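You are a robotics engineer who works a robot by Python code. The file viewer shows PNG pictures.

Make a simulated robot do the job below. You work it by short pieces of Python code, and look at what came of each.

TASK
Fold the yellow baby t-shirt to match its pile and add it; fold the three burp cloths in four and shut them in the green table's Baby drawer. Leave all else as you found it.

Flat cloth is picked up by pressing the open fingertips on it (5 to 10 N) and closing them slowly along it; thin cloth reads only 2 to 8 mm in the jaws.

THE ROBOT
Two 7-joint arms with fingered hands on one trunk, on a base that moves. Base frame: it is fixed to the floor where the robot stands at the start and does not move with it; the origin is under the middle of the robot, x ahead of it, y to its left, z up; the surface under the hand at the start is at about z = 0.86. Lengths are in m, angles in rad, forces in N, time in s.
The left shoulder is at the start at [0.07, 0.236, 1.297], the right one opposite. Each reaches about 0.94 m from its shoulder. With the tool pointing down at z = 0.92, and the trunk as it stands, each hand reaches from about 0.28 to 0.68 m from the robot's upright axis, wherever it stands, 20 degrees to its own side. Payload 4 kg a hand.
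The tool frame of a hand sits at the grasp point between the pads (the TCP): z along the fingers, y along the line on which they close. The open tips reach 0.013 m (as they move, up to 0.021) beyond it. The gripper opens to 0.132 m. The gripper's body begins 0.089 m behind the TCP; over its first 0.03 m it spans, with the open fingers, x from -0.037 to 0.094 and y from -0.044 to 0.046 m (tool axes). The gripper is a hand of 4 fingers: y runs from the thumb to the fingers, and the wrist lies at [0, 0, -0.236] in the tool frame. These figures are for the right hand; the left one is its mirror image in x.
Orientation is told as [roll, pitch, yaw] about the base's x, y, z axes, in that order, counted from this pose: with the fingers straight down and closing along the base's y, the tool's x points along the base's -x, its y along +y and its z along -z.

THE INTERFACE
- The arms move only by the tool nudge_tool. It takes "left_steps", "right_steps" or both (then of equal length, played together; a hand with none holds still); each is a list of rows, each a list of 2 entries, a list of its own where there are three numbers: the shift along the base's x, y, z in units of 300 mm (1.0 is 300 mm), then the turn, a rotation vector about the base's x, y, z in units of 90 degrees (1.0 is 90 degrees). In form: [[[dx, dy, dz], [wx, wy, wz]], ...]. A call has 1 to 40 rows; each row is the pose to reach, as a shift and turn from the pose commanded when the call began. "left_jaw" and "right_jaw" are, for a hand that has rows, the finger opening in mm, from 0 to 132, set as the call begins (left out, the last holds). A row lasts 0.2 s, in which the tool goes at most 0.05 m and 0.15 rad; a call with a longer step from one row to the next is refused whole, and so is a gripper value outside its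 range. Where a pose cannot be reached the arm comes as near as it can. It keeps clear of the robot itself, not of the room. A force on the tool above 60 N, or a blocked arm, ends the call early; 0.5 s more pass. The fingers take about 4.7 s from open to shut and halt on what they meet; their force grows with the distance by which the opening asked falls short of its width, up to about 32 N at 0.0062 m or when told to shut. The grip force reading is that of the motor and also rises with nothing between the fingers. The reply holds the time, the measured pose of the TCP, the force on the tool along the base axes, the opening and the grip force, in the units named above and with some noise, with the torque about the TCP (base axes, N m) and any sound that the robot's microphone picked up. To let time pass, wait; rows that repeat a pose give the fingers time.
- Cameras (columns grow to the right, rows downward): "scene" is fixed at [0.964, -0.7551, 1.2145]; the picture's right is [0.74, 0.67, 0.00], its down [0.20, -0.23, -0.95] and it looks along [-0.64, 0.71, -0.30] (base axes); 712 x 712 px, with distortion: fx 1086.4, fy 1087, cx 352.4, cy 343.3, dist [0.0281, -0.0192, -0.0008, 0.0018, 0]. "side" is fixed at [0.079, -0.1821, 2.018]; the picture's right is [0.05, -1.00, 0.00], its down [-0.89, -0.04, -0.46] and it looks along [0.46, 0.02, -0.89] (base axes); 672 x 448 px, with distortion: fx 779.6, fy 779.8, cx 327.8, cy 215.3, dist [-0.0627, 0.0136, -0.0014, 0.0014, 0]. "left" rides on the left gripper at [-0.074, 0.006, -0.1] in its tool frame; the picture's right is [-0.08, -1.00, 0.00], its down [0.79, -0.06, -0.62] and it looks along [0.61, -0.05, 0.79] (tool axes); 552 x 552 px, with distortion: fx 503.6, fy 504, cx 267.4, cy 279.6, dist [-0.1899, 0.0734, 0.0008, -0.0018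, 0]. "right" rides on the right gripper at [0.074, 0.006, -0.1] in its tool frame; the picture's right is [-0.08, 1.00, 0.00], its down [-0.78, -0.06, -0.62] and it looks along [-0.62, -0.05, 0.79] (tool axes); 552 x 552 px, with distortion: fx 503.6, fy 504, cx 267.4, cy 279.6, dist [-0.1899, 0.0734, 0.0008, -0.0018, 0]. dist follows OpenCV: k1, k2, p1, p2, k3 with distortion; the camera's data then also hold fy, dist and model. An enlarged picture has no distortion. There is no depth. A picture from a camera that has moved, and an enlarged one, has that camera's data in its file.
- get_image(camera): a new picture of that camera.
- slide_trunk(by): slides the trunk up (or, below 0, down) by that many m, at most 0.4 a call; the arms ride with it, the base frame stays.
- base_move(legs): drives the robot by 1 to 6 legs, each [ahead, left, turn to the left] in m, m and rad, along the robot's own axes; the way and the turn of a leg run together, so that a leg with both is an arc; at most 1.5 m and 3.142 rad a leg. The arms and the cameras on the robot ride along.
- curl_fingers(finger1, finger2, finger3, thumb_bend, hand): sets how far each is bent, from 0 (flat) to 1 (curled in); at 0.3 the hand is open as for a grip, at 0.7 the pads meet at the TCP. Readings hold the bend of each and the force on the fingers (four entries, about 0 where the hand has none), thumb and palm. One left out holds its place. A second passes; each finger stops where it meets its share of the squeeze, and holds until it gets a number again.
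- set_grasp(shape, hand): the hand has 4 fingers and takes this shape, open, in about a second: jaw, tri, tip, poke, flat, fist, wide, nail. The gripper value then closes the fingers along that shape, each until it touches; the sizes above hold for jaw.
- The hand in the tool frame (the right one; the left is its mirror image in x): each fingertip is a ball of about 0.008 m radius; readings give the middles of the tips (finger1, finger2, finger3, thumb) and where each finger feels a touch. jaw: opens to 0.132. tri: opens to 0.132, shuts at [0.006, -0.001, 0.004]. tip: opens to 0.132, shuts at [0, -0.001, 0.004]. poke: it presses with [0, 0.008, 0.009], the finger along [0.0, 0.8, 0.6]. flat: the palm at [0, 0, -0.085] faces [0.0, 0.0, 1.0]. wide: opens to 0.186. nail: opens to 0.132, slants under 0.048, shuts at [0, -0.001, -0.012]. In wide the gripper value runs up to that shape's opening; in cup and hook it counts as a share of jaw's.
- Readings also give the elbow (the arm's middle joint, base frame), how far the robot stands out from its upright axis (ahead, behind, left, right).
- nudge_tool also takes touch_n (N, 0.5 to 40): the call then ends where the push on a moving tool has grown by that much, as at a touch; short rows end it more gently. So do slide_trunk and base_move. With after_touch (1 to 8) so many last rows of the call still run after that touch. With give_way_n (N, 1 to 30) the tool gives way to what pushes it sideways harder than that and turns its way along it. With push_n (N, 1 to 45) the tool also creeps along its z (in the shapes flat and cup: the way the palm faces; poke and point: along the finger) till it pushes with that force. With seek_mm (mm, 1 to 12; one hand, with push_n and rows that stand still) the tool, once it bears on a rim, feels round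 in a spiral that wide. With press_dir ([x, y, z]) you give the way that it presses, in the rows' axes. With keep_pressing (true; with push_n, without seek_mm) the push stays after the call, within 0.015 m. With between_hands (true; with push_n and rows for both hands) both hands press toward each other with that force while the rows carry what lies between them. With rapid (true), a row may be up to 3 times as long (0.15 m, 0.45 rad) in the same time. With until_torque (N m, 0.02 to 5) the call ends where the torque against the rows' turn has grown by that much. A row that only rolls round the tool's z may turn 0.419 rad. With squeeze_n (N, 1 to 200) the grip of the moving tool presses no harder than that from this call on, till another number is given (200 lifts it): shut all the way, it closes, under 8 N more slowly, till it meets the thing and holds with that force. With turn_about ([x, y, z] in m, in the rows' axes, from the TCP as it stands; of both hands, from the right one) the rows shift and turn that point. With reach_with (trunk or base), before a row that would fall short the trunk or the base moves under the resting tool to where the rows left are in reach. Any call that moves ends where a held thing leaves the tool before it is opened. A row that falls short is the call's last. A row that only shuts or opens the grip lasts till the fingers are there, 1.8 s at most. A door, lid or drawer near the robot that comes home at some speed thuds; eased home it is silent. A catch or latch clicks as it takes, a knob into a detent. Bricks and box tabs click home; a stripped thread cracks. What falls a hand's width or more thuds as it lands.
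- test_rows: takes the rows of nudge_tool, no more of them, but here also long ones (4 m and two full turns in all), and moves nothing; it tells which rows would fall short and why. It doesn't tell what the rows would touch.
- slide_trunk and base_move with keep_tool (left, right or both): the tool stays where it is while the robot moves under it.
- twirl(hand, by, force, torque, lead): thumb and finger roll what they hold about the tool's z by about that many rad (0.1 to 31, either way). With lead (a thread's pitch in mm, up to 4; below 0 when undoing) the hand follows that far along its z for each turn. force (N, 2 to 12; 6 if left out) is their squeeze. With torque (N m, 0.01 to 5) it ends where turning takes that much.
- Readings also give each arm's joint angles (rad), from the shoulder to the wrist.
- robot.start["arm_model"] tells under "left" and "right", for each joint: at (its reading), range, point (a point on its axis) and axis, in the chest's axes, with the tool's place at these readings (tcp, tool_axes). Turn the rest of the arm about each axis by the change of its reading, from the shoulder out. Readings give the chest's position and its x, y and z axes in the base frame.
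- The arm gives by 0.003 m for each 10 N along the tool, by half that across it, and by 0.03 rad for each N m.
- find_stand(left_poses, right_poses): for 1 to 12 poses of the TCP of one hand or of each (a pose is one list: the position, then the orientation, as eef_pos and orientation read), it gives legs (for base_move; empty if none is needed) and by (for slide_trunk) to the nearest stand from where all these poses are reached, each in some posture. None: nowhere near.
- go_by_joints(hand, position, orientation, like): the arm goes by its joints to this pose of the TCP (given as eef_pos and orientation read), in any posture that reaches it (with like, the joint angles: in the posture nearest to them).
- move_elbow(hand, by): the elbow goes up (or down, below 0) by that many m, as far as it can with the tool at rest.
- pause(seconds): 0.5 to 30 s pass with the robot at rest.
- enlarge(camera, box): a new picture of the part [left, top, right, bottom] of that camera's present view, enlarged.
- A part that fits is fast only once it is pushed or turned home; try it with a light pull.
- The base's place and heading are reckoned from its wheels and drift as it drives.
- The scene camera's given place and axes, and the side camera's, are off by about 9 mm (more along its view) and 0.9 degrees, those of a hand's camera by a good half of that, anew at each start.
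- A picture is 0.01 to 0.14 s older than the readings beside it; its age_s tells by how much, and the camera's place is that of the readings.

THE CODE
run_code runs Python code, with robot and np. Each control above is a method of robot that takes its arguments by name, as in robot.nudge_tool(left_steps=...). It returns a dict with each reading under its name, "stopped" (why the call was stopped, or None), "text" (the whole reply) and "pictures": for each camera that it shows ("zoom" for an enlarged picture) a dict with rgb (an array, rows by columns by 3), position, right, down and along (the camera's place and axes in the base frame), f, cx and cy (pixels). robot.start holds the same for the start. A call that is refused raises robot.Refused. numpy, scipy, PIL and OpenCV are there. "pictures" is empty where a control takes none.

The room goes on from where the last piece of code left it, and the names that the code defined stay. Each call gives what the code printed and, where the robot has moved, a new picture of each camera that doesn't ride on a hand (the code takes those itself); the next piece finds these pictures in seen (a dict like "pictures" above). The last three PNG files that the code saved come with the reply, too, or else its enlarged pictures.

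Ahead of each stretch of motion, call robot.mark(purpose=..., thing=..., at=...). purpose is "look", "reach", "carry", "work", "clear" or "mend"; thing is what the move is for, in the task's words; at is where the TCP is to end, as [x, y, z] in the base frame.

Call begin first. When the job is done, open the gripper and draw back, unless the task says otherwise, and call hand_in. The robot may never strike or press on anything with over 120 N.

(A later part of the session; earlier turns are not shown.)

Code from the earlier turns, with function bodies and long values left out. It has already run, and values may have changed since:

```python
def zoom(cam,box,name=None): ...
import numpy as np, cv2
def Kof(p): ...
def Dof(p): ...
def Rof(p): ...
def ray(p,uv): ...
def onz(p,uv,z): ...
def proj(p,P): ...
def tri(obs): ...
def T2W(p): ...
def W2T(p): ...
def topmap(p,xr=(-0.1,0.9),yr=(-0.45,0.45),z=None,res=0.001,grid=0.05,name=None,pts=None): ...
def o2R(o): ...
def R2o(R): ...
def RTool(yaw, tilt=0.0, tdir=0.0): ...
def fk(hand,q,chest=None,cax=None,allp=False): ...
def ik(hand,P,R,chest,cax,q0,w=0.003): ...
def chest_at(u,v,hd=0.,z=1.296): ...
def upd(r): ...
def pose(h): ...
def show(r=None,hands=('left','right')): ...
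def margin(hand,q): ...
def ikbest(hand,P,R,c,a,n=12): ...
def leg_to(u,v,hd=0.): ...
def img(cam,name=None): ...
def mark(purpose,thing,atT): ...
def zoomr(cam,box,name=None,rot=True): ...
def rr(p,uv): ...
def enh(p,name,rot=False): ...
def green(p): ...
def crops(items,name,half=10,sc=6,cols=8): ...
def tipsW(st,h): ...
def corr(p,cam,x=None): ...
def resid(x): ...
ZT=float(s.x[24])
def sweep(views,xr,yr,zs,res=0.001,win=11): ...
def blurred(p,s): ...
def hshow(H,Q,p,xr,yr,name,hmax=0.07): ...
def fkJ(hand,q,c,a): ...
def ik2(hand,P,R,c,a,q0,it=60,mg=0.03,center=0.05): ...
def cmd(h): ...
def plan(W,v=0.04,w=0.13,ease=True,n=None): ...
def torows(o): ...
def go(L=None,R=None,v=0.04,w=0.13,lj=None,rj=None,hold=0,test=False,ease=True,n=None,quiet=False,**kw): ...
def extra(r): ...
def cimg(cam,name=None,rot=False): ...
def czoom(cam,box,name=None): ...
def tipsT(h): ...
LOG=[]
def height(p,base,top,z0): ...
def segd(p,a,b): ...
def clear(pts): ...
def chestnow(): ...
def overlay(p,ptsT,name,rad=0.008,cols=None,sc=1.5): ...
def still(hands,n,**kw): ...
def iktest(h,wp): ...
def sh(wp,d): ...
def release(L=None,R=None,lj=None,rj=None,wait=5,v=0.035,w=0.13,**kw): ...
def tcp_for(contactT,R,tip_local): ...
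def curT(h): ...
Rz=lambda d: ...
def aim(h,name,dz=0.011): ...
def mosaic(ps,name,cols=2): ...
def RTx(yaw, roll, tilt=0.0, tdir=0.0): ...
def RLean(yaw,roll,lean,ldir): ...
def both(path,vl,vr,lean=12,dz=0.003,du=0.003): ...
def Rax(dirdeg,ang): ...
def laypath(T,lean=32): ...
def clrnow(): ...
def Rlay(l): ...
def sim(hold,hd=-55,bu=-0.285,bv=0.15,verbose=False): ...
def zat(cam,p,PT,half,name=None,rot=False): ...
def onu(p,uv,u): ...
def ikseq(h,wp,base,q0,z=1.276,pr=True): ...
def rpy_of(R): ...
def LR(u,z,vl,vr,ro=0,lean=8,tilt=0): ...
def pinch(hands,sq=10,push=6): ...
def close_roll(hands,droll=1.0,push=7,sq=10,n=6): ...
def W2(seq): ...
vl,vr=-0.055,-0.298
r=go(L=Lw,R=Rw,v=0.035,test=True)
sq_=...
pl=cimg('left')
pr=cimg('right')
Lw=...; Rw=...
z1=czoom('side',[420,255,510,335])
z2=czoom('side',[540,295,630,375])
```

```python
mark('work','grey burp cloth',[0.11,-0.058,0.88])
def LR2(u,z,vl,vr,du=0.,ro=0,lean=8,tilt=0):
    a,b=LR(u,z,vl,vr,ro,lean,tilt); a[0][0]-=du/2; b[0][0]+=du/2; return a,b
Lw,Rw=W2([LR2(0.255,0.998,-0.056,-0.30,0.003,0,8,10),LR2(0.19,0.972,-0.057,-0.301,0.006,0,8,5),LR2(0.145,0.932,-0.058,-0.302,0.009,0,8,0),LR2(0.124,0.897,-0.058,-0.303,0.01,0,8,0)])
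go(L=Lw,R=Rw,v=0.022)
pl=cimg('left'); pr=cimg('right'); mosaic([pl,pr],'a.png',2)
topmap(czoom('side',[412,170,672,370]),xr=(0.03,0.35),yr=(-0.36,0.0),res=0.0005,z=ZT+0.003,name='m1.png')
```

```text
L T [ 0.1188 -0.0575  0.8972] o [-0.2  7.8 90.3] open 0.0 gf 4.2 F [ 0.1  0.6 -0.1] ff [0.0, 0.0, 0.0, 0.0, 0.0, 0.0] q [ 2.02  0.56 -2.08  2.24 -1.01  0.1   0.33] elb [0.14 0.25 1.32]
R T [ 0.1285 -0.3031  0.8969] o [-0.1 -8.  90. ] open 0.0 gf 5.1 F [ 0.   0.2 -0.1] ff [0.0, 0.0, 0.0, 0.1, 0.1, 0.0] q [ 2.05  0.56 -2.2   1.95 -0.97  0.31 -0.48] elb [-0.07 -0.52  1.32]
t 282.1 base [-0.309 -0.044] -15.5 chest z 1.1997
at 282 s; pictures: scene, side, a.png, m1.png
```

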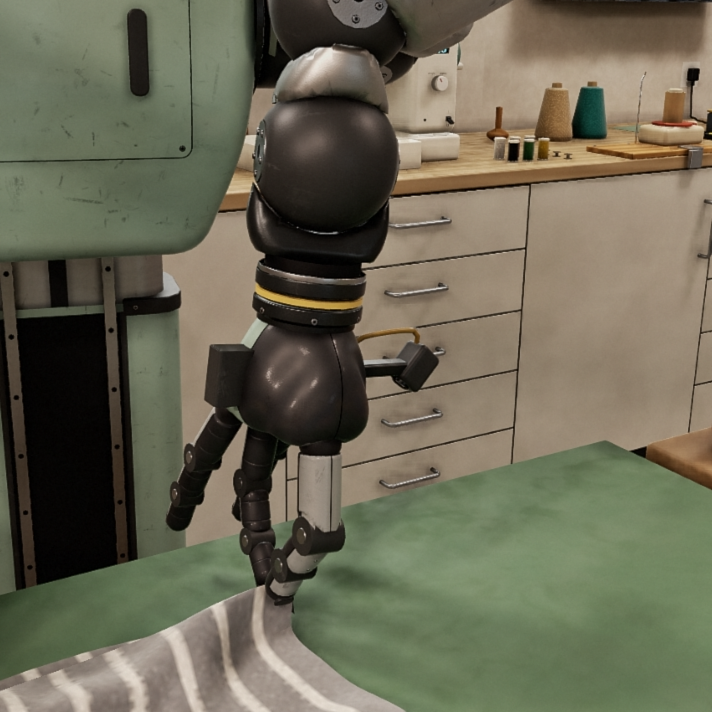

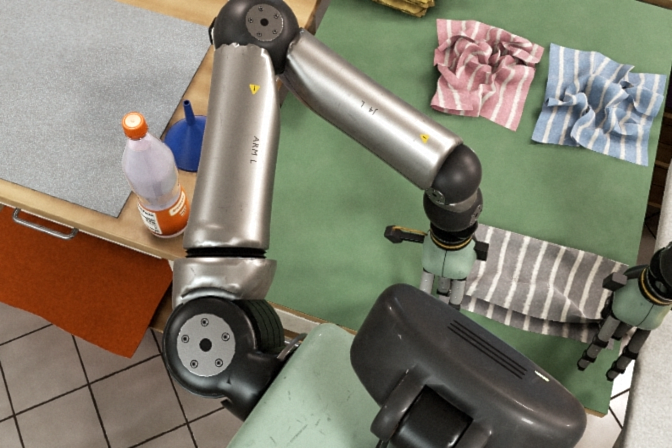

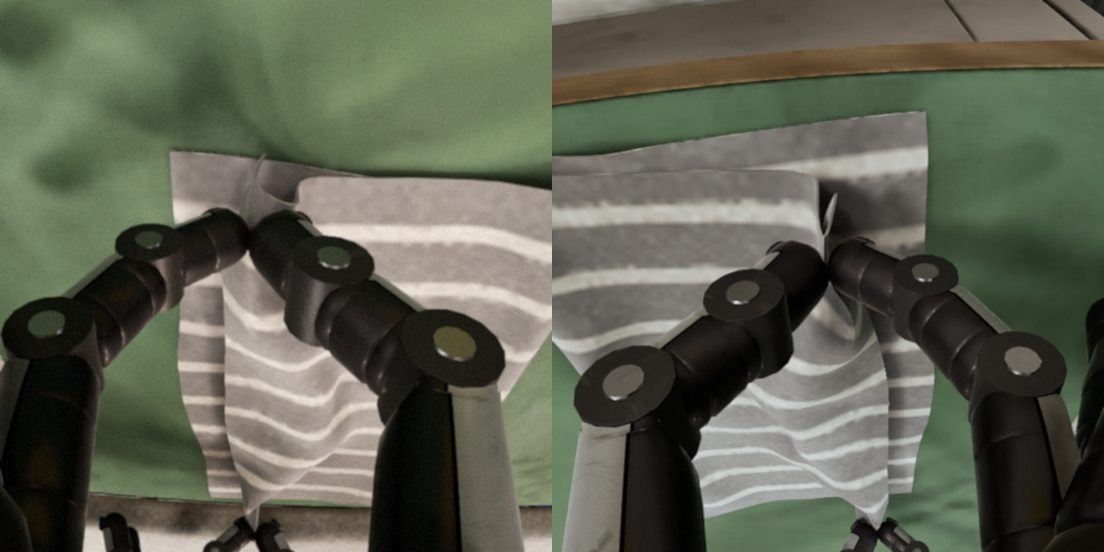

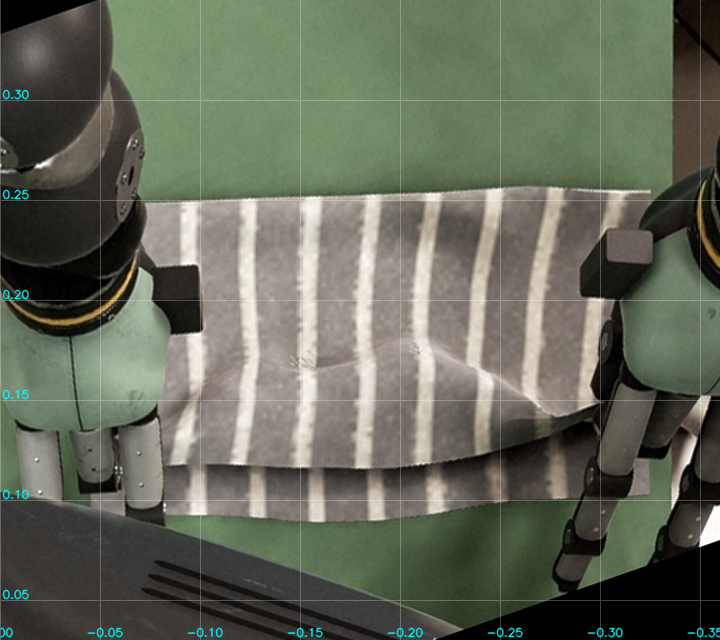

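```python
RL_,RR_=RLean(90,0,8,-90),RLean(90,0,8,90)
go(L=[([0.106,-0.060,0.890],RL_)],R=[([0.114,-0.306,0.887],RR_)],v=0.01)
pl=cimg('left'); pr=cimg('right')
release(L=[([0.091,-0.060,0.890],RL_)],R=[([0.099,-0.306,0.887],RR_)],lj=30,rj=30,wait=0,v=0.003)
pl2=cimg('left'); pr2=cimg('right'); mosaic([pl,pr,pl2,pr2],'a.png',2)
```

```text
L T [ 0.1066 -0.0602  0.8897] o [ 0.1  8.2 89.9] open 0.0 gf 4.4 F [ 0.5  0.6 -0.2] ff [0.0, 0.0, 0.0, 0.0, 0.0, 0.0] q [ 2.    0.55 -2.07  2.26 -1.    0.07  0.35] elb [0.14 0.24 1.32]
R T [ 0.1143 -0.3063  0.8875] o [-0.1 -8.  89.9] open 0.0 gf 4.5 F [-0.1  0.2  0. ] ff [0.1, 0.0, 0.1, 0.0, 0.0, 0.0] q [ 2.04  0.59 -2.21  1.99 -0.96  0.27 -0.48] elb [-0.08 -0.53  1.32]
t 283.5 base [-0.309 -0.044] -15.5 chest z 1.1997
L T [ 0.0913 -0.0602  0.8904] o [ 0.1  8.2 89.8] open 0.0304 gf 0.0 F [0.7 0.3 0.3] ff [0.0, 0.1, 0.0, 0.0, 0.0, 0.1] q [ 2.    0.54 -2.06  2.3  -1.    0.05  0.4 ] elb [0.14 0.24 1.32]
R T [ 0.0998 -0.3058  0.8871] o [-0.1 -8.  89.9] open 0.029 gf 0.1 F [0.  0.3 0. ] ff [0.0, 0.0, 0.0, 0.1, 0.0, 0.0] q [ 2.05  0.62 -2.2   2.05 -0.97  0.25 -0.46] elb [-0.09 -0.53  1.32]
t 285.1 base [-0.309 -0.044] -15.5 chest z 1.1997
left joints allow a turn about the tool's z of: [3.491, -2.618]
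right joints allow a turn about the tool's z of: [3.491, -2.618]
at 285 s; pictures: scene, side, a.png
```

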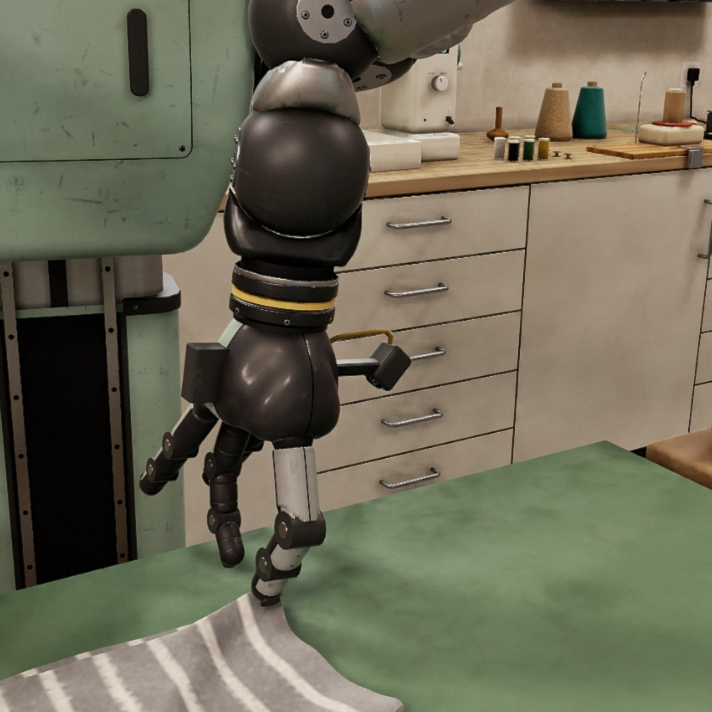

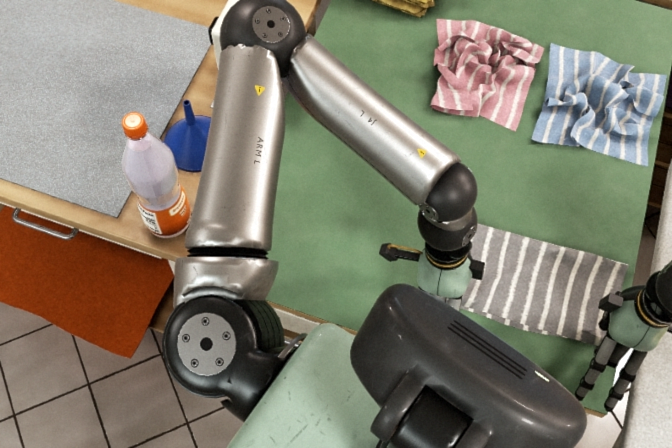

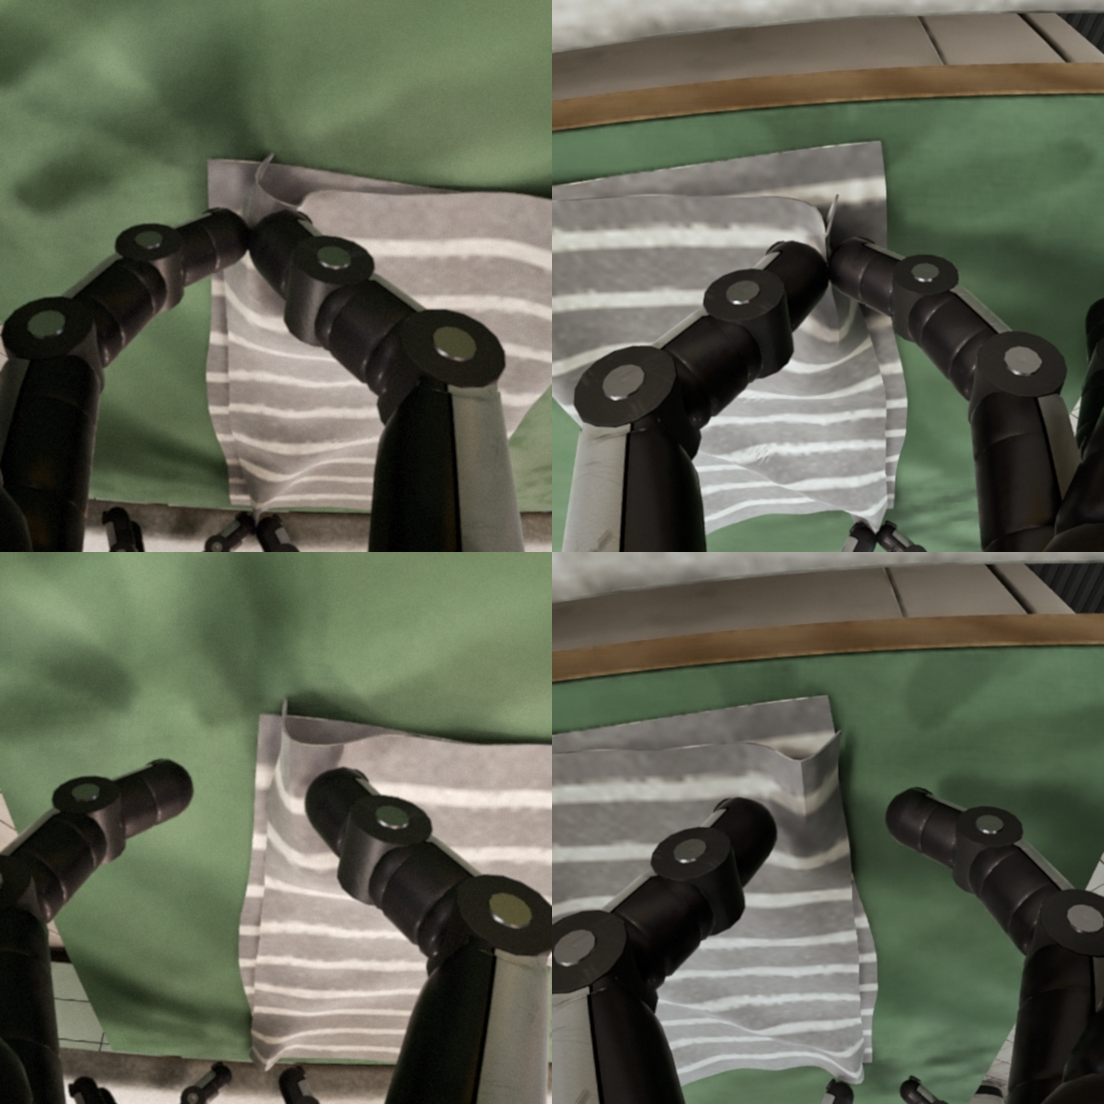

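```python
def fold2poses(mode,un,uf,path,ln=15,lf=3):
    # mode 'A': left near, yaw 180; 'B': left far, yaw 0 ; path: (v,z,roll)
    yaw=180 if mode=='A' else 0
    N=[([un,v,z],RLean(yaw,ro,ln,0)) for v,z,ro in path]; F=[([uf,v,z],RLean(yaw,ro,lf,180)) for v,z,ro in path]
    return (N,F) if mode=='A' else (F,N)
for mode in 'AB':
    print('mode',mode)
    Lw,Rw=fold2poses(mode,0.11,0.235,[(-0.046,0.90,0),(-0.046,0.877,0),(-0.18,0.975,0),(-0.31,0.89,0),(-0.345,0.89,0)])
    y=135 if mode=='A' else 45
    L0=[([0.12 if mode=='A' else 0.19,-0.04,0.93],RLean(y,0,10,y+180))]; R0=[([0.2 if mode=='A' else 0.1,-0.19,0.94],RLean(y,0,8,y))]
    iktest('left',L0+Lw); iktest('right',R0+Rw)
    r=go(L=L0+Lw,R=R0+Rw,v=0.04,test=True)
```

```text
mode A
l [ 0.12 -0.04  0.93] err 0.0 0.0 [ 2.06  0.6  -1.98  2.34 -1.14  0.04  1.18] mg 0.17 elb [0.13 0.26 1.33] clr 0.18
l [ 0.11  -0.046  0.9  ] err 0.0 0.0 [ 2.09  0.32 -2.09  2.36 -1.14 -0.09  2.21] mg 0.16 elb [0.13 0.17 1.35] clr 0.241
l [ 0.11  -0.046  0.877] err 0.0 0.0 [ 2.03  0.3  -2.12  2.34 -1.14 -0.16  2.2 ] mg 0.18 elb [0.14 0.16 1.33] clr 0.237
l [ 0.11  -0.18   0.975] err 0.0 0.0 [ 2.23  0.02 -1.95  2.01 -1.14  0.24  2.21] mg 0.33 elb [0.09 0.07 1.4 ] clr 0.291
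l [ 0.11 -0.31  0.89] err 0.0 0.0 [ 1.94 -0.34 -1.98  1.47 -1.21  0.17  2.07] mg 0.06 elb [ 0.07 -0.05  1.3 ] clr 0.298
l [ 0.11  -0.345  0.89 ] err 0.0039 0.016 [ 1.73 -0.37 -1.77  1.25 -1.44 -0.03  1.89] mg 0.03 elb [ 0.08 -0.06  1.24] clr 0.298
r [ 0.2  -0.19  0.94] err 0.0 0.0 [ 2.08  0.1  -2.19  1.54 -0.96  0.65 -1.17] mg 0.37 elb [-0.   -0.38  1.35] clr 0.554
r [ 0.235 -0.046  0.9  ] err 0.0 0.0 [ 1.92 -0.35 -2.15  1.09 -1.09  0.65 -1.92] mg 0.05 elb [ 0.03 -0.23  1.29] clr 0.381
r [ 0.235 -0.046  0.877] err 0.0 0.0 [ 1.83 -0.34 -2.09  1.05 -1.17  0.56 -1.98] mg 0.06 elb [ 0.04 -0.23  1.27] clr 0.376
r [ 0.235 -0.18   0.975] err 0.0 0.0 [ 2.09 -0.02 -2.15  1.35 -1.14  0.68 -2.06] mg 0.33 elb [ 0.01 -0.34  1.36] clr 0.528
r [ 0.235 -0.31   0.89 ] err 0.0 0.0 [ 1.94  0.22 -2.24  1.39 -1.09  0.5  -2.26] mg 0.33 elb [ 0.   -0.42  1.31] clr 0.624
r [ 0.235 -0.345  0.89 ] err 0.0 0.0 [ 1.93  0.28 -2.24  1.37 -1.12  0.49 -2.34] mg 0.33 elb [-0.01 -0.44  1.3 ] clr 0.655
25 rows: left hand would fall short: row 25 (row 25: the arm would meet the robot's body; short by 0.007 m and 0.0 rad; no clear posture reaches the last pose from here; it does with the base 0.071 m ahead and -0.071 to the left; it does with the tool turned by [-0.227, -0.122, -0.052] rad about the base axes; with reach_with the robot looks for a place from which the rows are in reach)
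left fingertips at the last pose, as now bent (base frame): [[0.412, -0.723, 0.895], [0.461, -0.654, 0.885], [0.456, -0.735, 0.906], [0.474, -0.609, 0.886]]
right fingertips at the last pose, as now bent (base frame): [[0.579, -0.773, 0.901], [0.579, -0.689, 0.885], [0.535, -0.759, 0.903], [0.592, -0.644, 0.886]]
mode B
l [ 0.19 -0.04  0.93] err 0.0 0.0 [ 2.1   0.57 -2.17  1.93 -1.01  0.43 -0.74] mg 0.4 elb [0.13 0.25 1.34] clr 0.189
l [ 0.235 -0.046  0.9  ] err 0.0 0.0 [ 2.05  0.39 -2.24  1.75 -1.03  0.4  -1.57] mg 0.33 elb [0.14 0.19 1.33] clr 0.218
l [ 0.235 -0.046  0.877] err 0.0 0.0 [ 1.99  0.39 -2.24  1.74 -1.02  0.36 -1.58] mg 0.33 elb [0.15 0.19 1.32] clr 0.212
l [ 0.235 -0.18   0.975] err 0.0 0.0 [ 2.08  0.06 -2.13  1.41 -1.14  0.64 -1.54] mg 0.33 elb [0.12 0.08 1.36] clr 0.278
l [ 0.235 -0.31   0.89 ] err 0.0036 0.013 [ 1.84 -0.37 -2.28  0.83 -1.08  0.76 -1.58] mg 0.03 elb [ 0.08 -0.06  1.26] clr 0.298
l [ 0.235 -0.345  0.89 ] err 0.0347 0.03 [ 1.78 -0.37 -2.17  0.77 -1.2   0.69 -1.66] mg 0.03 elb [ 0.08 -0.06  1.25] clr 0.298
r [ 0.1  -0.19  0.94] err 0.0 0.0 [ 2.05  0.39 -1.95  2.12 -1.07  0.19  0.67] mg 0.39 elb [-0.04 -0.47  1.34] clr 0.556
r [ 0.11  -0.046  0.9  ] err 0.0 0.0 [ 1.96 -0.12 -1.89  1.94 -1.15 -0.02  1.78] mg 0.28 elb [ 0.02 -0.3   1.32] clr 0.385
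r [ 0.11  -0.046  0.877] err 0.0 0.0 [ 1.9  -0.13 -1.91  1.92 -1.15 -0.07  1.77] mg 0.27 elb [ 0.03 -0.3   1.3 ] clr 0.382
r [ 0.11  -0.18   0.975] err 0.0 0.0 [ 2.15  0.3  -1.9   2.19 -1.14  0.1   1.61] mg 0.32 elb [-0.04 -0.44  1.38] clr 0.532
r [ 0.11 -0.31  0.89] err 0.0 0.0 [ 2.01  0.64 -2.14  2.22 -1.04 -0.14  1.23] mg 0.3 elb [-0.09 -0.54  1.31] clr 0.644
r [ 0.11  -0.345  0.89 ] err 0.0 0.0 [ 2.03  0.74 -2.18  2.2  -1.03 -0.13  1.12] mg 0.31 elb [-0.11 -0.56  1.31] clr 0.679
25 rows: left hand would fall short: row 24, 25 (row 24: joint 2 at its end (1 is at the shoulder); short by 0.019 m and 0.0 rad; no clear posture reaches the last pose from here; it does with the base 0.0 m ahead and -0.1 to the left; it does with the tool turned by [-0.244, 0.07, 0.017] rad about the base axes; with reach_with the robot looks for a place from which the rows are in reach)
left fingertips at the last pose, as now bent (base frame): [[0.638, -0.575, 0.9], [0.592, -0.645, 0.885], [0.593, -0.563, 0.902], [0.579, -0.69, 0.886]]
right fingertips at the last pose, as now bent (base frame): [[0.471, -0.526, 0.895], [0.474, -0.61, 0.885], [0.513, -0.539, 0.907], [0.46, -0.655, 0.886]]
at 285 s; pictures: scene, side
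```

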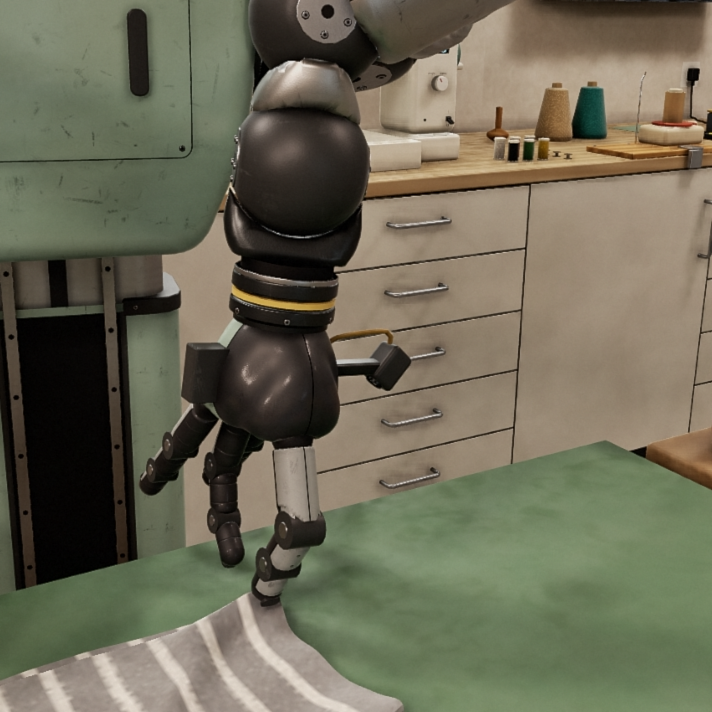

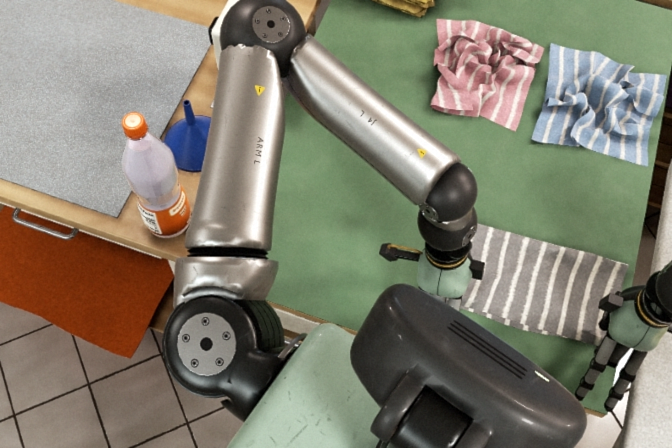

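```python
pr=cimg('right','a.png'); ps=czoom('side',[572,180,672,448],'b.png')
print(W2T(np.array(pr['position'])))
```

```text
[ 0.09494844 -0.39673769  0.97782043]
at 285 s; pictures: a.png, b.png
```

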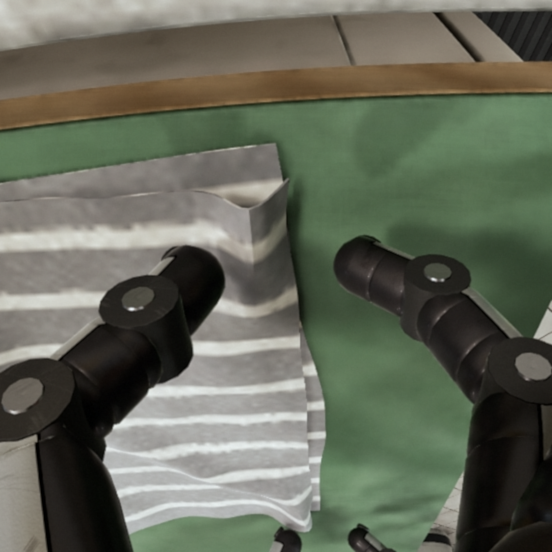

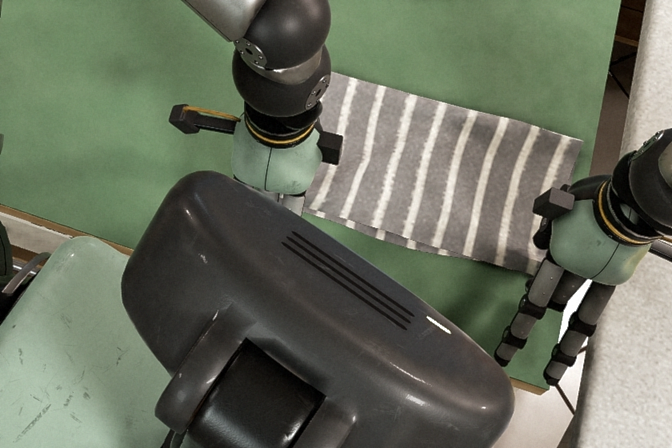

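```python
for z in (0.74,0.78,0.80,0.82,0.86,0.90):
    print(z,'side',np.round(W2T(onz(ps,(622,145),z))[0],3),np.round(W2T(onz(ps,(585,350),z))[0],3),'hand',np.round(W2T(onz(pr,(10,50),z))[0],3),np.round(W2T(onz(pr,(300,17),z))[0],3))
```

```text
0.74 side [ 0.331 -0.397  0.74 ] [ 0.092 -0.395  0.74 ] hand [ 0.224 -0.323  0.74 ] [ 0.084 -0.322  0.74 ]
0.78 side [ 0.309 -0.385  0.78 ] [ 0.077 -0.383  0.78 ] hand [ 0.202 -0.335  0.78 ] [ 0.085 -0.335  0.78 ]
0.8 side [ 0.298 -0.379  0.8  ] [ 0.07  -0.377  0.8  ] hand [ 0.191 -0.342  0.8  ] [ 0.086 -0.341  0.8  ]
0.82 side [ 0.286 -0.374  0.82 ] [ 0.062 -0.372  0.82 ] hand [ 0.18  -0.348  0.82 ] [ 0.087 -0.347  0.82 ]
0.86 side [ 0.264 -0.362  0.86 ] [ 0.047 -0.36   0.86 ] hand [ 0.159 -0.36   0.86 ] [ 0.089 -0.36   0.86 ]
0.9 side [ 0.241 -0.351  0.9  ] [ 0.032 -0.349  0.9  ] hand [ 0.137 -0.373  0.9  ] [ 0.091 -0.372  0.9  ]
at 285 s; pictures: none, as the robot has not moved
```

```python
mark('reach','grey burp cloth',[0.116,-0.046,0.877])
Lw,Rw=fold2poses('A',0.116,0.230,[(-0.046,0.902,4.5)])
go(L=[([0.088,-0.055,0.925],RLean(97,0,9,-80)),([0.10,-0.045,0.935],RLean(140,2,12,-40))]+Lw,R=[([0.10,-0.30,0.925],RLean(97,0,8,95)),([0.21,-0.17,0.95],RLean(145,2,5,140))]+Rw,lj=34,rj=34,v=0.035)
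pl=aim('left','a.png'); pr=aim('right','b.png')
```

```text
L T [ 0.1148 -0.0448  0.9047] o [  4.5  14.7 177.2] open 0.0337 gf 0.2 F [-0.1  0.5  0.1] ff [0.0, 0.0, 0.0, 0.2, 0.1, 0.1] q [ 2.04  0.45 -2.04  2.4  -1.16 -0.16  2.09] elb [0.14 0.21 1.34]
R T [ 0.2294 -0.0589  0.91  ] o [  4.3  -3.4 176.6] open 0.033 gf 0.0 F [0.1 0.1 0. ] ff [0.0, 0.0, 0.0, 0.0, 0.0, 0.1] q [ 1.99 -0.38 -2.2   1.14 -1.08  0.71 -1.82] elb [ 0.02 -0.22  1.31]
t 288.5 base [-0.309 -0.044] -15.5 chest z 1.2008
  !! right off by 0.015
at 289 s; pictures: scene, side, a.png, b.png
```

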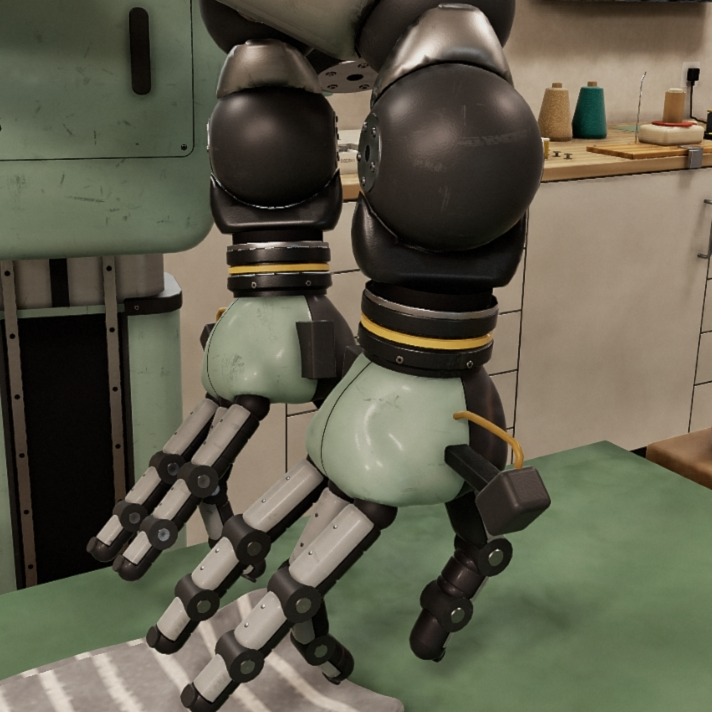

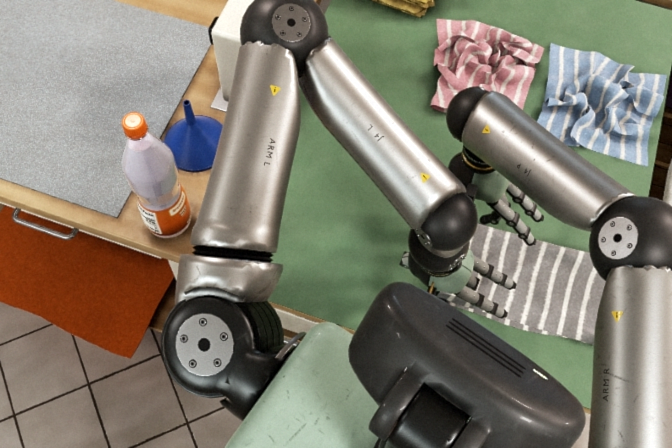

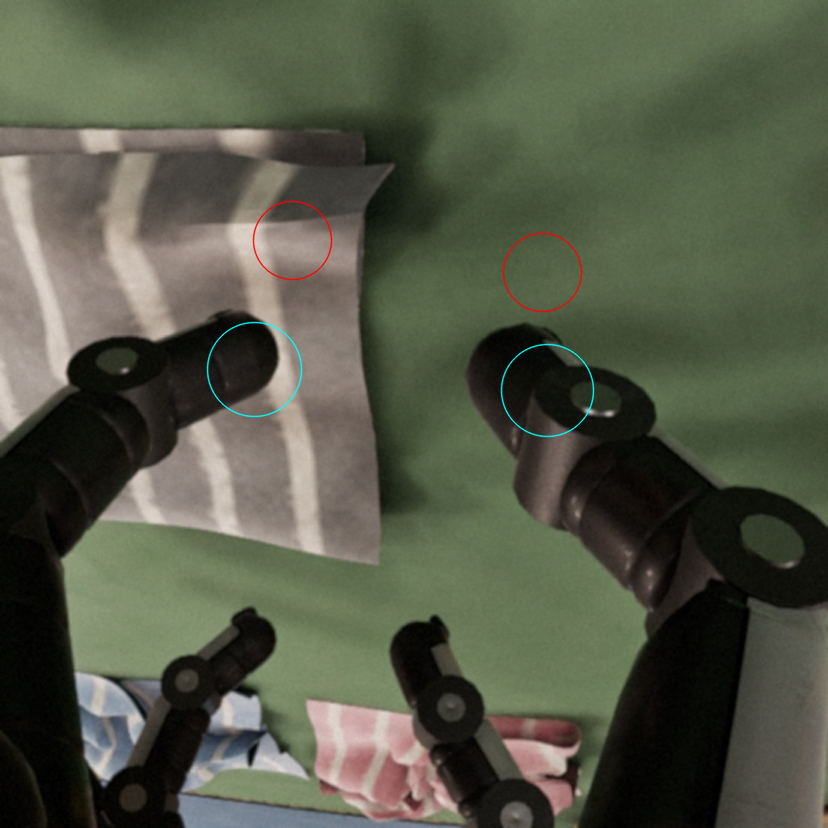

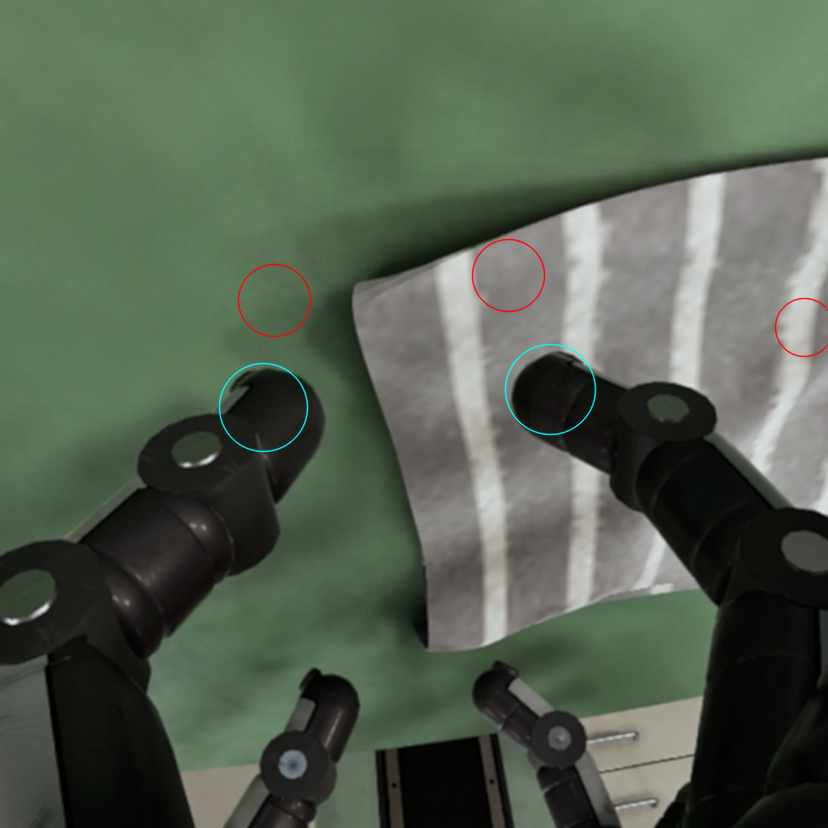

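```python
for nm,p,pts in (('L',pl,[(363,131),(363,210),(360,290),(380,563)]),('R',pr,[(355,287),(375,380),(510,232),(700,175)])):
    print(nm,[np.round(W2T(onz(p,(x/1.5,y/1.5),ZT+0.006))[0][:2],3) for x,y in pts])
for lf in (3,0,-3):
    for ro in (4.5,):
        iktest('right',[([0.226,-0.053,0.875],RLean(180,ro,lf,180))])
Lw,Rw=fold2poses('A',0.116,0.226,[(-0.054,0.878,4.5)],ln=18,lf=0)
r=go(L=Lw,R=Rw,v=0.012,test=True)
```

```text
L [array([ 0.092, -0.055]), array([ 0.109, -0.056]), array([ 0.131, -0.057]), array([ 0.258, -0.055])]
R [array([ 0.227, -0.051]), array([ 0.201, -0.051]), array([ 0.235, -0.086]), array([ 0.242, -0.128])]
r [ 0.226 -0.053  0.875] err 0.0001 0.0 [ 1.82 -0.37 -2.08  1.04 -1.26  0.52 -2.01] mg 0.03 elb [ 0.04 -0.22  1.26] clr 0.367
r [ 0.226 -0.053  0.875] err 0.0 0.0 [ 1.86 -0.34 -2.09  1.15 -1.18  0.47 -1.91] mg 0.06 elb [ 0.03 -0.23  1.28] clr 0.371
r [ 0.226 -0.053  0.875] err 0.0 0.0 [ 1.86 -0.31 -2.05  1.22 -1.18  0.38 -1.87] mg 0.09 elb [ 0.04 -0.24  1.28] clr 0.375
5 rows: every row is in reach
left fingertips at the last pose, as now bent (base frame): [[0.499, -0.445, 0.89], [0.549, -0.379, 0.875], [0.542, -0.457, 0.903], [0.564, -0.331, 0.873]]
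right fingertips at the last pose, as now bent (base frame): [[0.653, -0.491, 0.898], [0.653, -0.411, 0.875], [0.609, -0.477, 0.899], [0.668, -0.363, 0.872]]
at 289 s; pictures: scene, side
```

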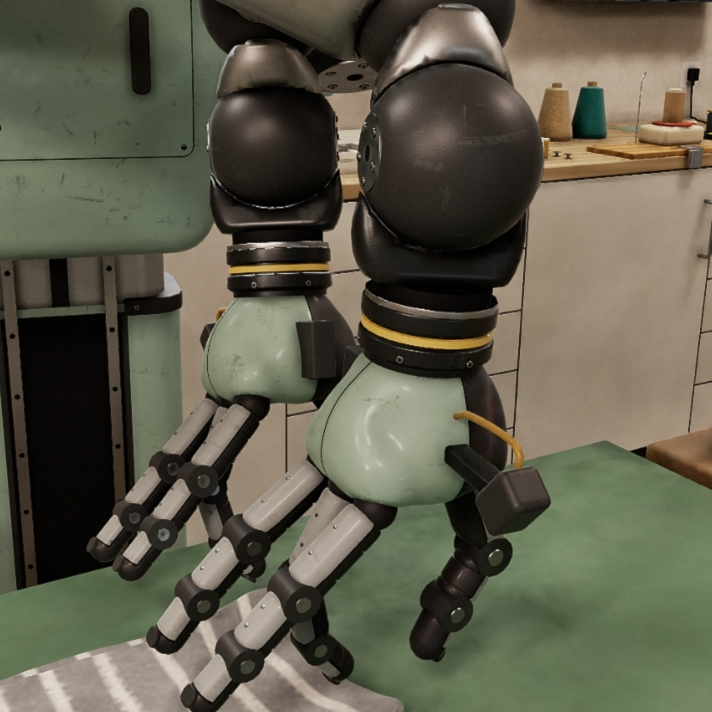

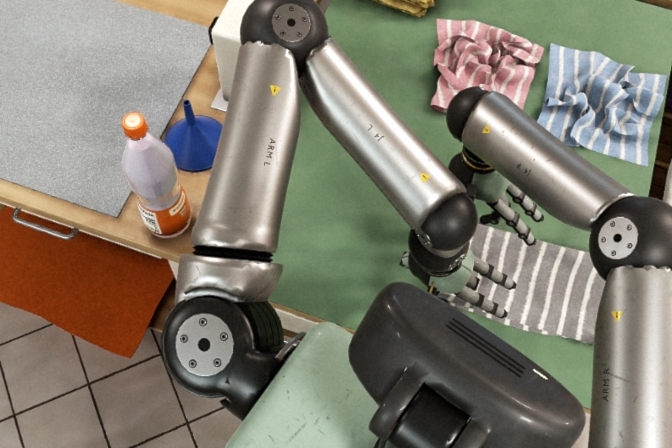

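```python
RN,RF=RLean(180,4.5,19,0),RLean(180,4.5,1,180)
go(L=[([0.117,-0.056,0.892],RN),([0.117,-0.057,0.880],RN)],R=[([0.223,-0.055,0.892],RF),([0.223,-0.054,0.877],RF)],v=0.01)
still(('left','right'),4,push_n=7)
pl=cimg('left'); pr=cimg('right'); mosaic([pl,pr],'a.png',2)
```

```text
L T [ 0.1165 -0.0565  0.8807] o [   4.4   18.6 -179.7] open 0.0337 gf 0.1 F [0.6 0.2 0.5] ff [0.0, 0.1, 0.0, 0.0, 0.0, 0.1] q [ 1.98  0.34 -2.07  2.38 -1.19 -0.28  2.23] elb [0.15 0.17 1.32]
R T [ 0.2224 -0.0543  0.8763] o [  4.3  -1.  179.8] open 0.033 gf 0.0 F [0.2 0.4 0.2] ff [0.0, 0.0, 0.1, 0.1, 0.0, 0.0] q [ 1.89 -0.35 -2.12  1.18 -1.15  0.51 -1.87] elb [ 0.03 -0.23  1.28]
t 290.6 base [-0.309 -0.044] -15.5 chest z 1.2004
L T [ 0.1176 -0.0567  0.8778] o [   4.1   18.7 -179.8] open 0.0347 gf 0.1 F [-0.3  1.1  7.4] ff [0.0, 0.0, 0.1, 0.0, 7.3, 0.0] q [ 1.97  0.33 -2.08  2.37 -1.19 -0.28  2.22] elb [0.15 0.17 1.32]
R T [ 0.2227 -0.0549  0.8736] o [  4.   -0.9 179.8] open 0.0347 gf 0.0 F [-1.   0.4  6.7] ff [0.1, 0.0, 0.1, 0.0, 6.4, 0.0] q [ 1.88 -0.34 -2.12  1.17 -1.14  0.51 -1.88] elb [ 0.03 -0.23  1.28]
t 291.9 base [-0.309 -0.044] -15.5 chest z 1.2002
left joints allow a turn about the tool's z of: [5.236, -0.698]
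right joints allow a turn about the tool's z of: [5.061, -0.698]
at 292 s; pictures: scene, side, a.png
```

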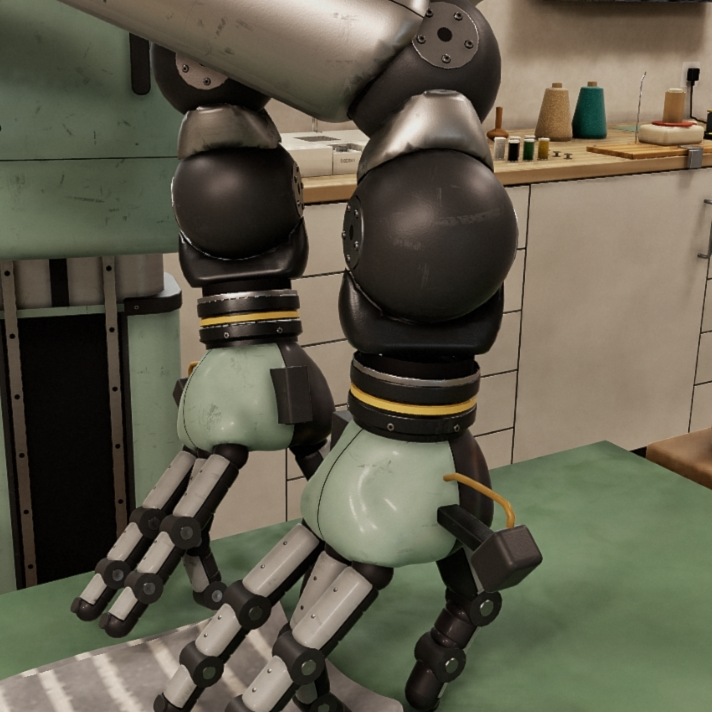

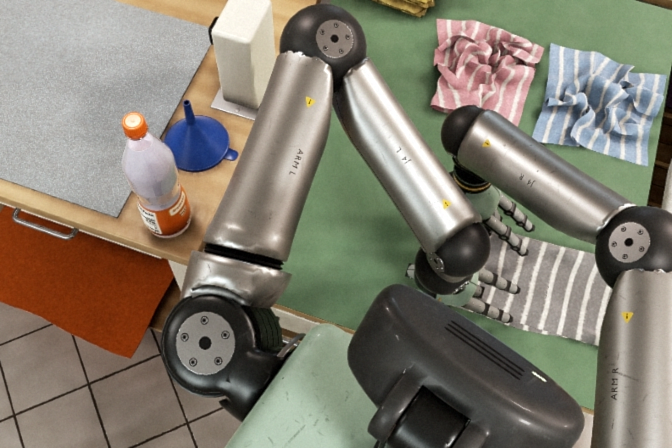

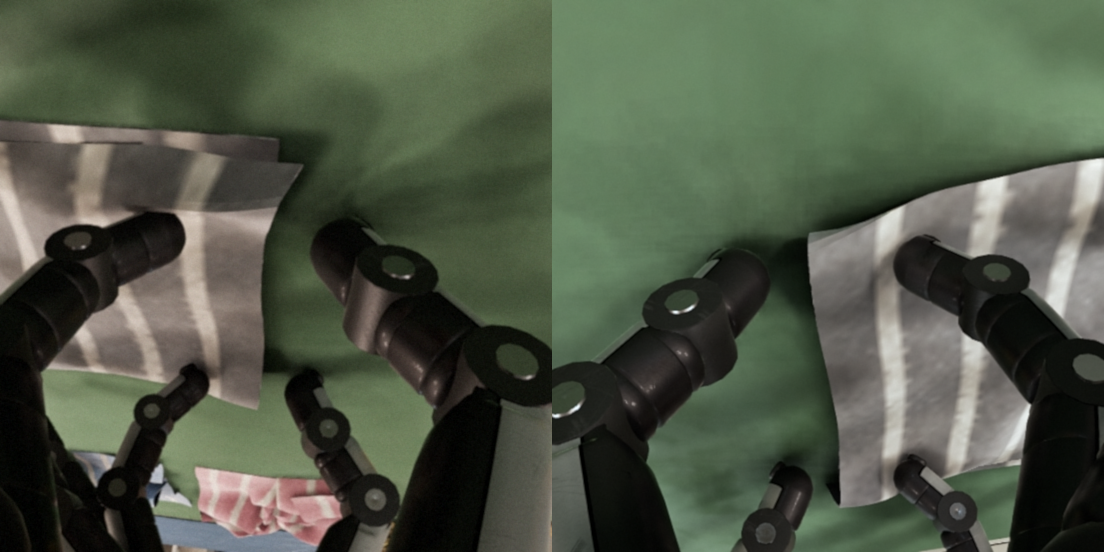

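```python
print(np.round(tipsT('left')[[1,3]],4),np.round(tipsT('right')[[1,3]],4))
def roll_press(dr,push=7,n=3):
    a={}
    for h,d in dr.items():
        x=pose(h)[1][:,0]; w=-x*d/90.
        a[h+'_steps']=[[[0.,0.,0.],[float(c) for c in w]]]*n
    r=upd(robot.nudge_tool(**a,push_n=push)); LOG.append(r['text']); show(r,tuple(dr)); return r
roll_press({'left':-2.2,'right':-2.2})
print(np.round(tipsT('left')[[1,3]],4),np.round(tipsT('right')[[1,3]],4))
```

```text
[[ 0.1182 -0.0813  0.8752]
 [ 0.1191 -0.0302  0.8736]] [[ 0.2222 -0.0804  0.871 ]
 [ 0.223  -0.0287  0.8686]]
L T [ 0.118  -0.0581  0.8773] o [  1.8  18.9 180. ] open 0.034 gf 0.0 F [-1.6  0.5  5.1] ff [0.1, 0.0, 0.1, 0.0, 5.2, 0.1] q [ 1.98  0.29 -2.07  2.35 -1.22 -0.25  2.25] elb [0.15 0.15 1.32]
R T [ 0.2228 -0.0559  0.8728] o [  2.3  -0.4 179.8] open 0.0343 gf 0.1 F [ 0.1 -0.3  6.3] ff [0.0, 0.1, 0.0, 0.0, 6.3, 0.0] q [ 1.88 -0.3  -2.1   1.21 -1.12  0.48 -1.86] elb [ 0.03 -0.25  1.28]
t 292.8 base [-0.309 -0.044] -15.5 chest z 1.2002
[[ 0.1189 -0.0825  0.8738]
 [ 0.1198 -0.0312  0.8729]] [[ 0.2223 -0.0813  0.8694]
 [ 0.2231 -0.0296  0.8686]]
at 293 s; pictures: scene, side
```

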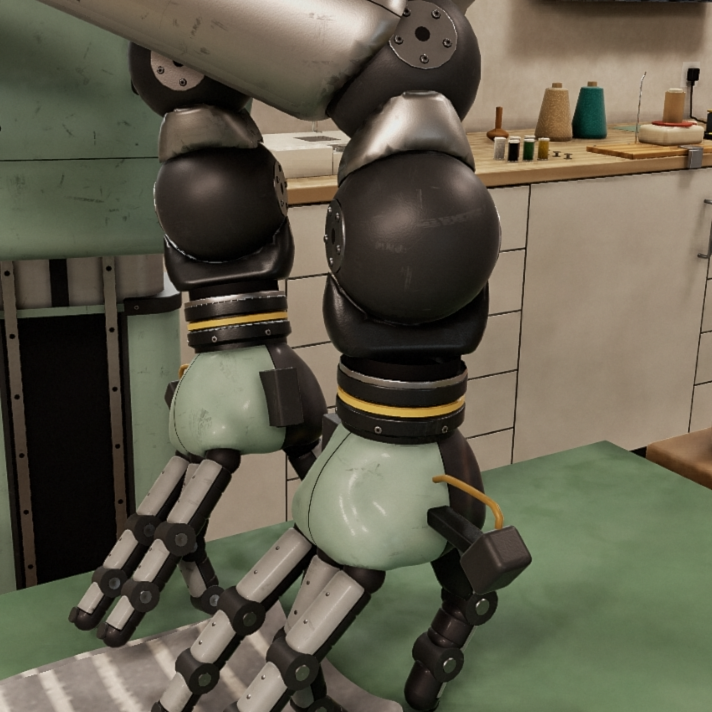

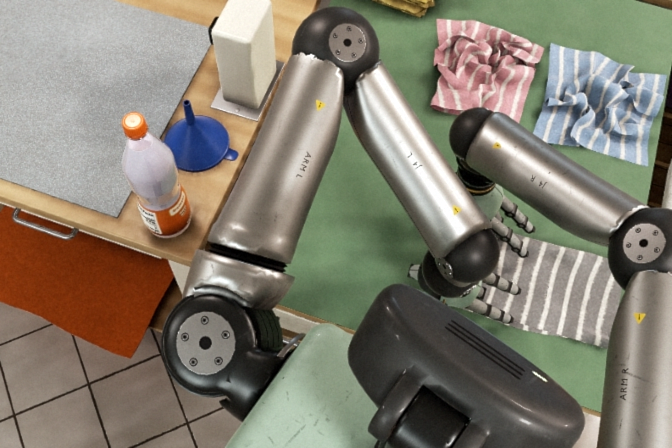

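```python
roll_press({'left':-1.3,'right':-1.6})
print(np.round(tipsT('left')[[1,3]],4),np.round(tipsT('right')[[1,3]],4))
```

```text
L T [ 0.1181 -0.0581  0.8767] o [   0.5   18.9 -179.7] open 0.034 gf 0.0 F [-0.2 -0.4  8. ] ff [0.1, 0.0, 0.1, 0.0, 7.9, 0.0] q [ 1.97  0.26 -2.07  2.33 -1.24 -0.23  2.27] elb [0.15 0.14 1.32]
R T [ 0.2228 -0.056   0.8727] o [  0.6  -0.7 179.8] open 0.032 gf 0.2 F [ 0.1 -1.1  5.6] ff [0.0, 0.0, 0.0, 0.1, 5.4, 0.0] q [ 1.87 -0.28 -2.09  1.23 -1.1   0.48 -1.87] elb [ 0.03 -0.25  1.28]
t 293.7 base [-0.309 -0.044] -15.5 chest z 1.2003
[[ 0.1193 -0.0825  0.8726]
 [ 0.1196 -0.0311  0.8729]] [[ 0.2223 -0.0813  0.8686]
 [ 0.2223 -0.0309  0.8675]]
at 294 s; pictures: scene, side
```

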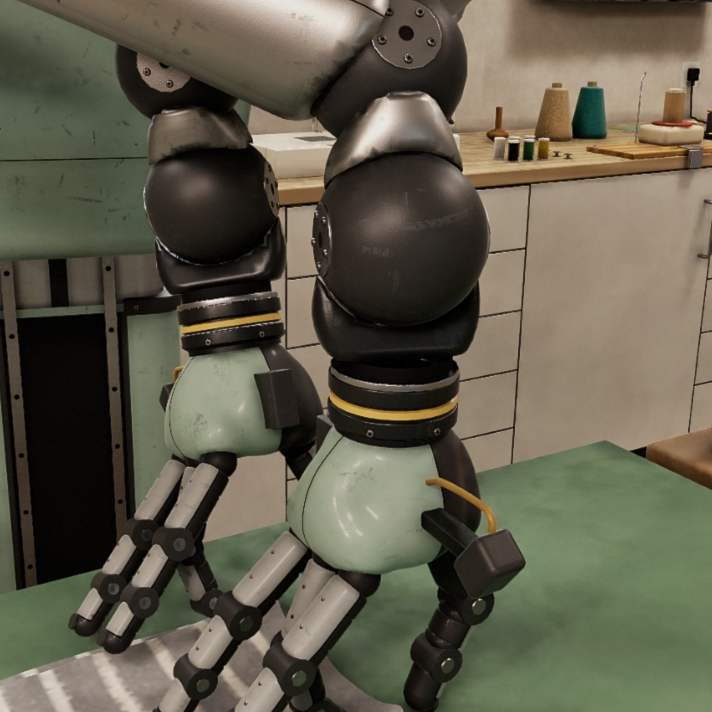

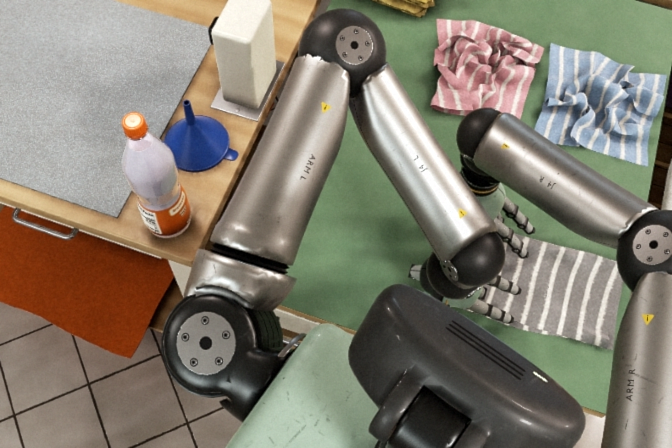

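```python
still(('left','right'),8,push_n=7,left_jaw=0.,right_jaw=0.,squeeze_n=10)
pL=curT('left'); pR=curT('right')
mark('work','grey burp cloth',[0.12,-0.31,0.89])
RN,RF=RLean(180,1,19,0),RLean(180,1,1,180)
go(L=[(list(pL+[0,-0.004,0.025]),RN)],R=[(list(pR+[0,-0.004,0.025]),RF)],v=0.015)
pl=cimg('left'); pr=cimg('right'); mosaic([pl,pr],'a.png',2)
```

```text
L T [ 0.1179 -0.0572  0.8781] o [   0.6   19.  -179.7] open 0.0 gf 10.2 F [-0.6  1.7  8.9] ff [0.0, 0.0, 0.0, 0.1, 4.7, 0.0] q [ 1.98  0.27 -2.07  2.33 -1.24 -0.23  2.26] elb [0.15 0.15 1.32]
R T [ 0.2226 -0.0548  0.8736] o [  0.6  -0.7 179.9] open 0.0 gf 10.3 F [-0.4  1.7  5.7] ff [0.1, 0.0, 0.0, 0.0, 0.1, 0.0] q [ 1.87 -0.28 -2.09  1.23 -1.1   0.48 -1.87] elb [ 0.03 -0.25  1.28]
t 297.9 base [-0.309 -0.044] -15.5 chest z 1.2002
left joints allow a turn about the tool's z of: [5.236, -0.698]
right joints allow a turn about the tool's z of: [5.061, -1.396]
L T [ 0.1179 -0.0617  0.901 ] o [  1.2  18.5 179.9] open 0.0 gf 2.7 F [0.3 0.2 0. ] ff [0.1, 0.1, 0.0, 0.0, 0.0, 0.1] q [ 2.02  0.29 -2.02  2.35 -1.25 -0.17  2.26] elb [0.14 0.16 1.34]
R T [ 0.2223 -0.0599  0.8955] o [  1.2  -1.1 179.9] open 0.0 gf 10.2 F [0.3 0.3 0. ] ff [0.1, 0.0, 0.0, 0.0, 0.0, 0.1] q [ 1.92 -0.27 -2.07  1.24 -1.13  0.51 -1.88] elb [ 0.03 -0.26  1.3 ]
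t 299.2 base [-0.309 -0.044] -15.5 chest z 1.2003
at 299 s; pictures: scene, side, a.png
```

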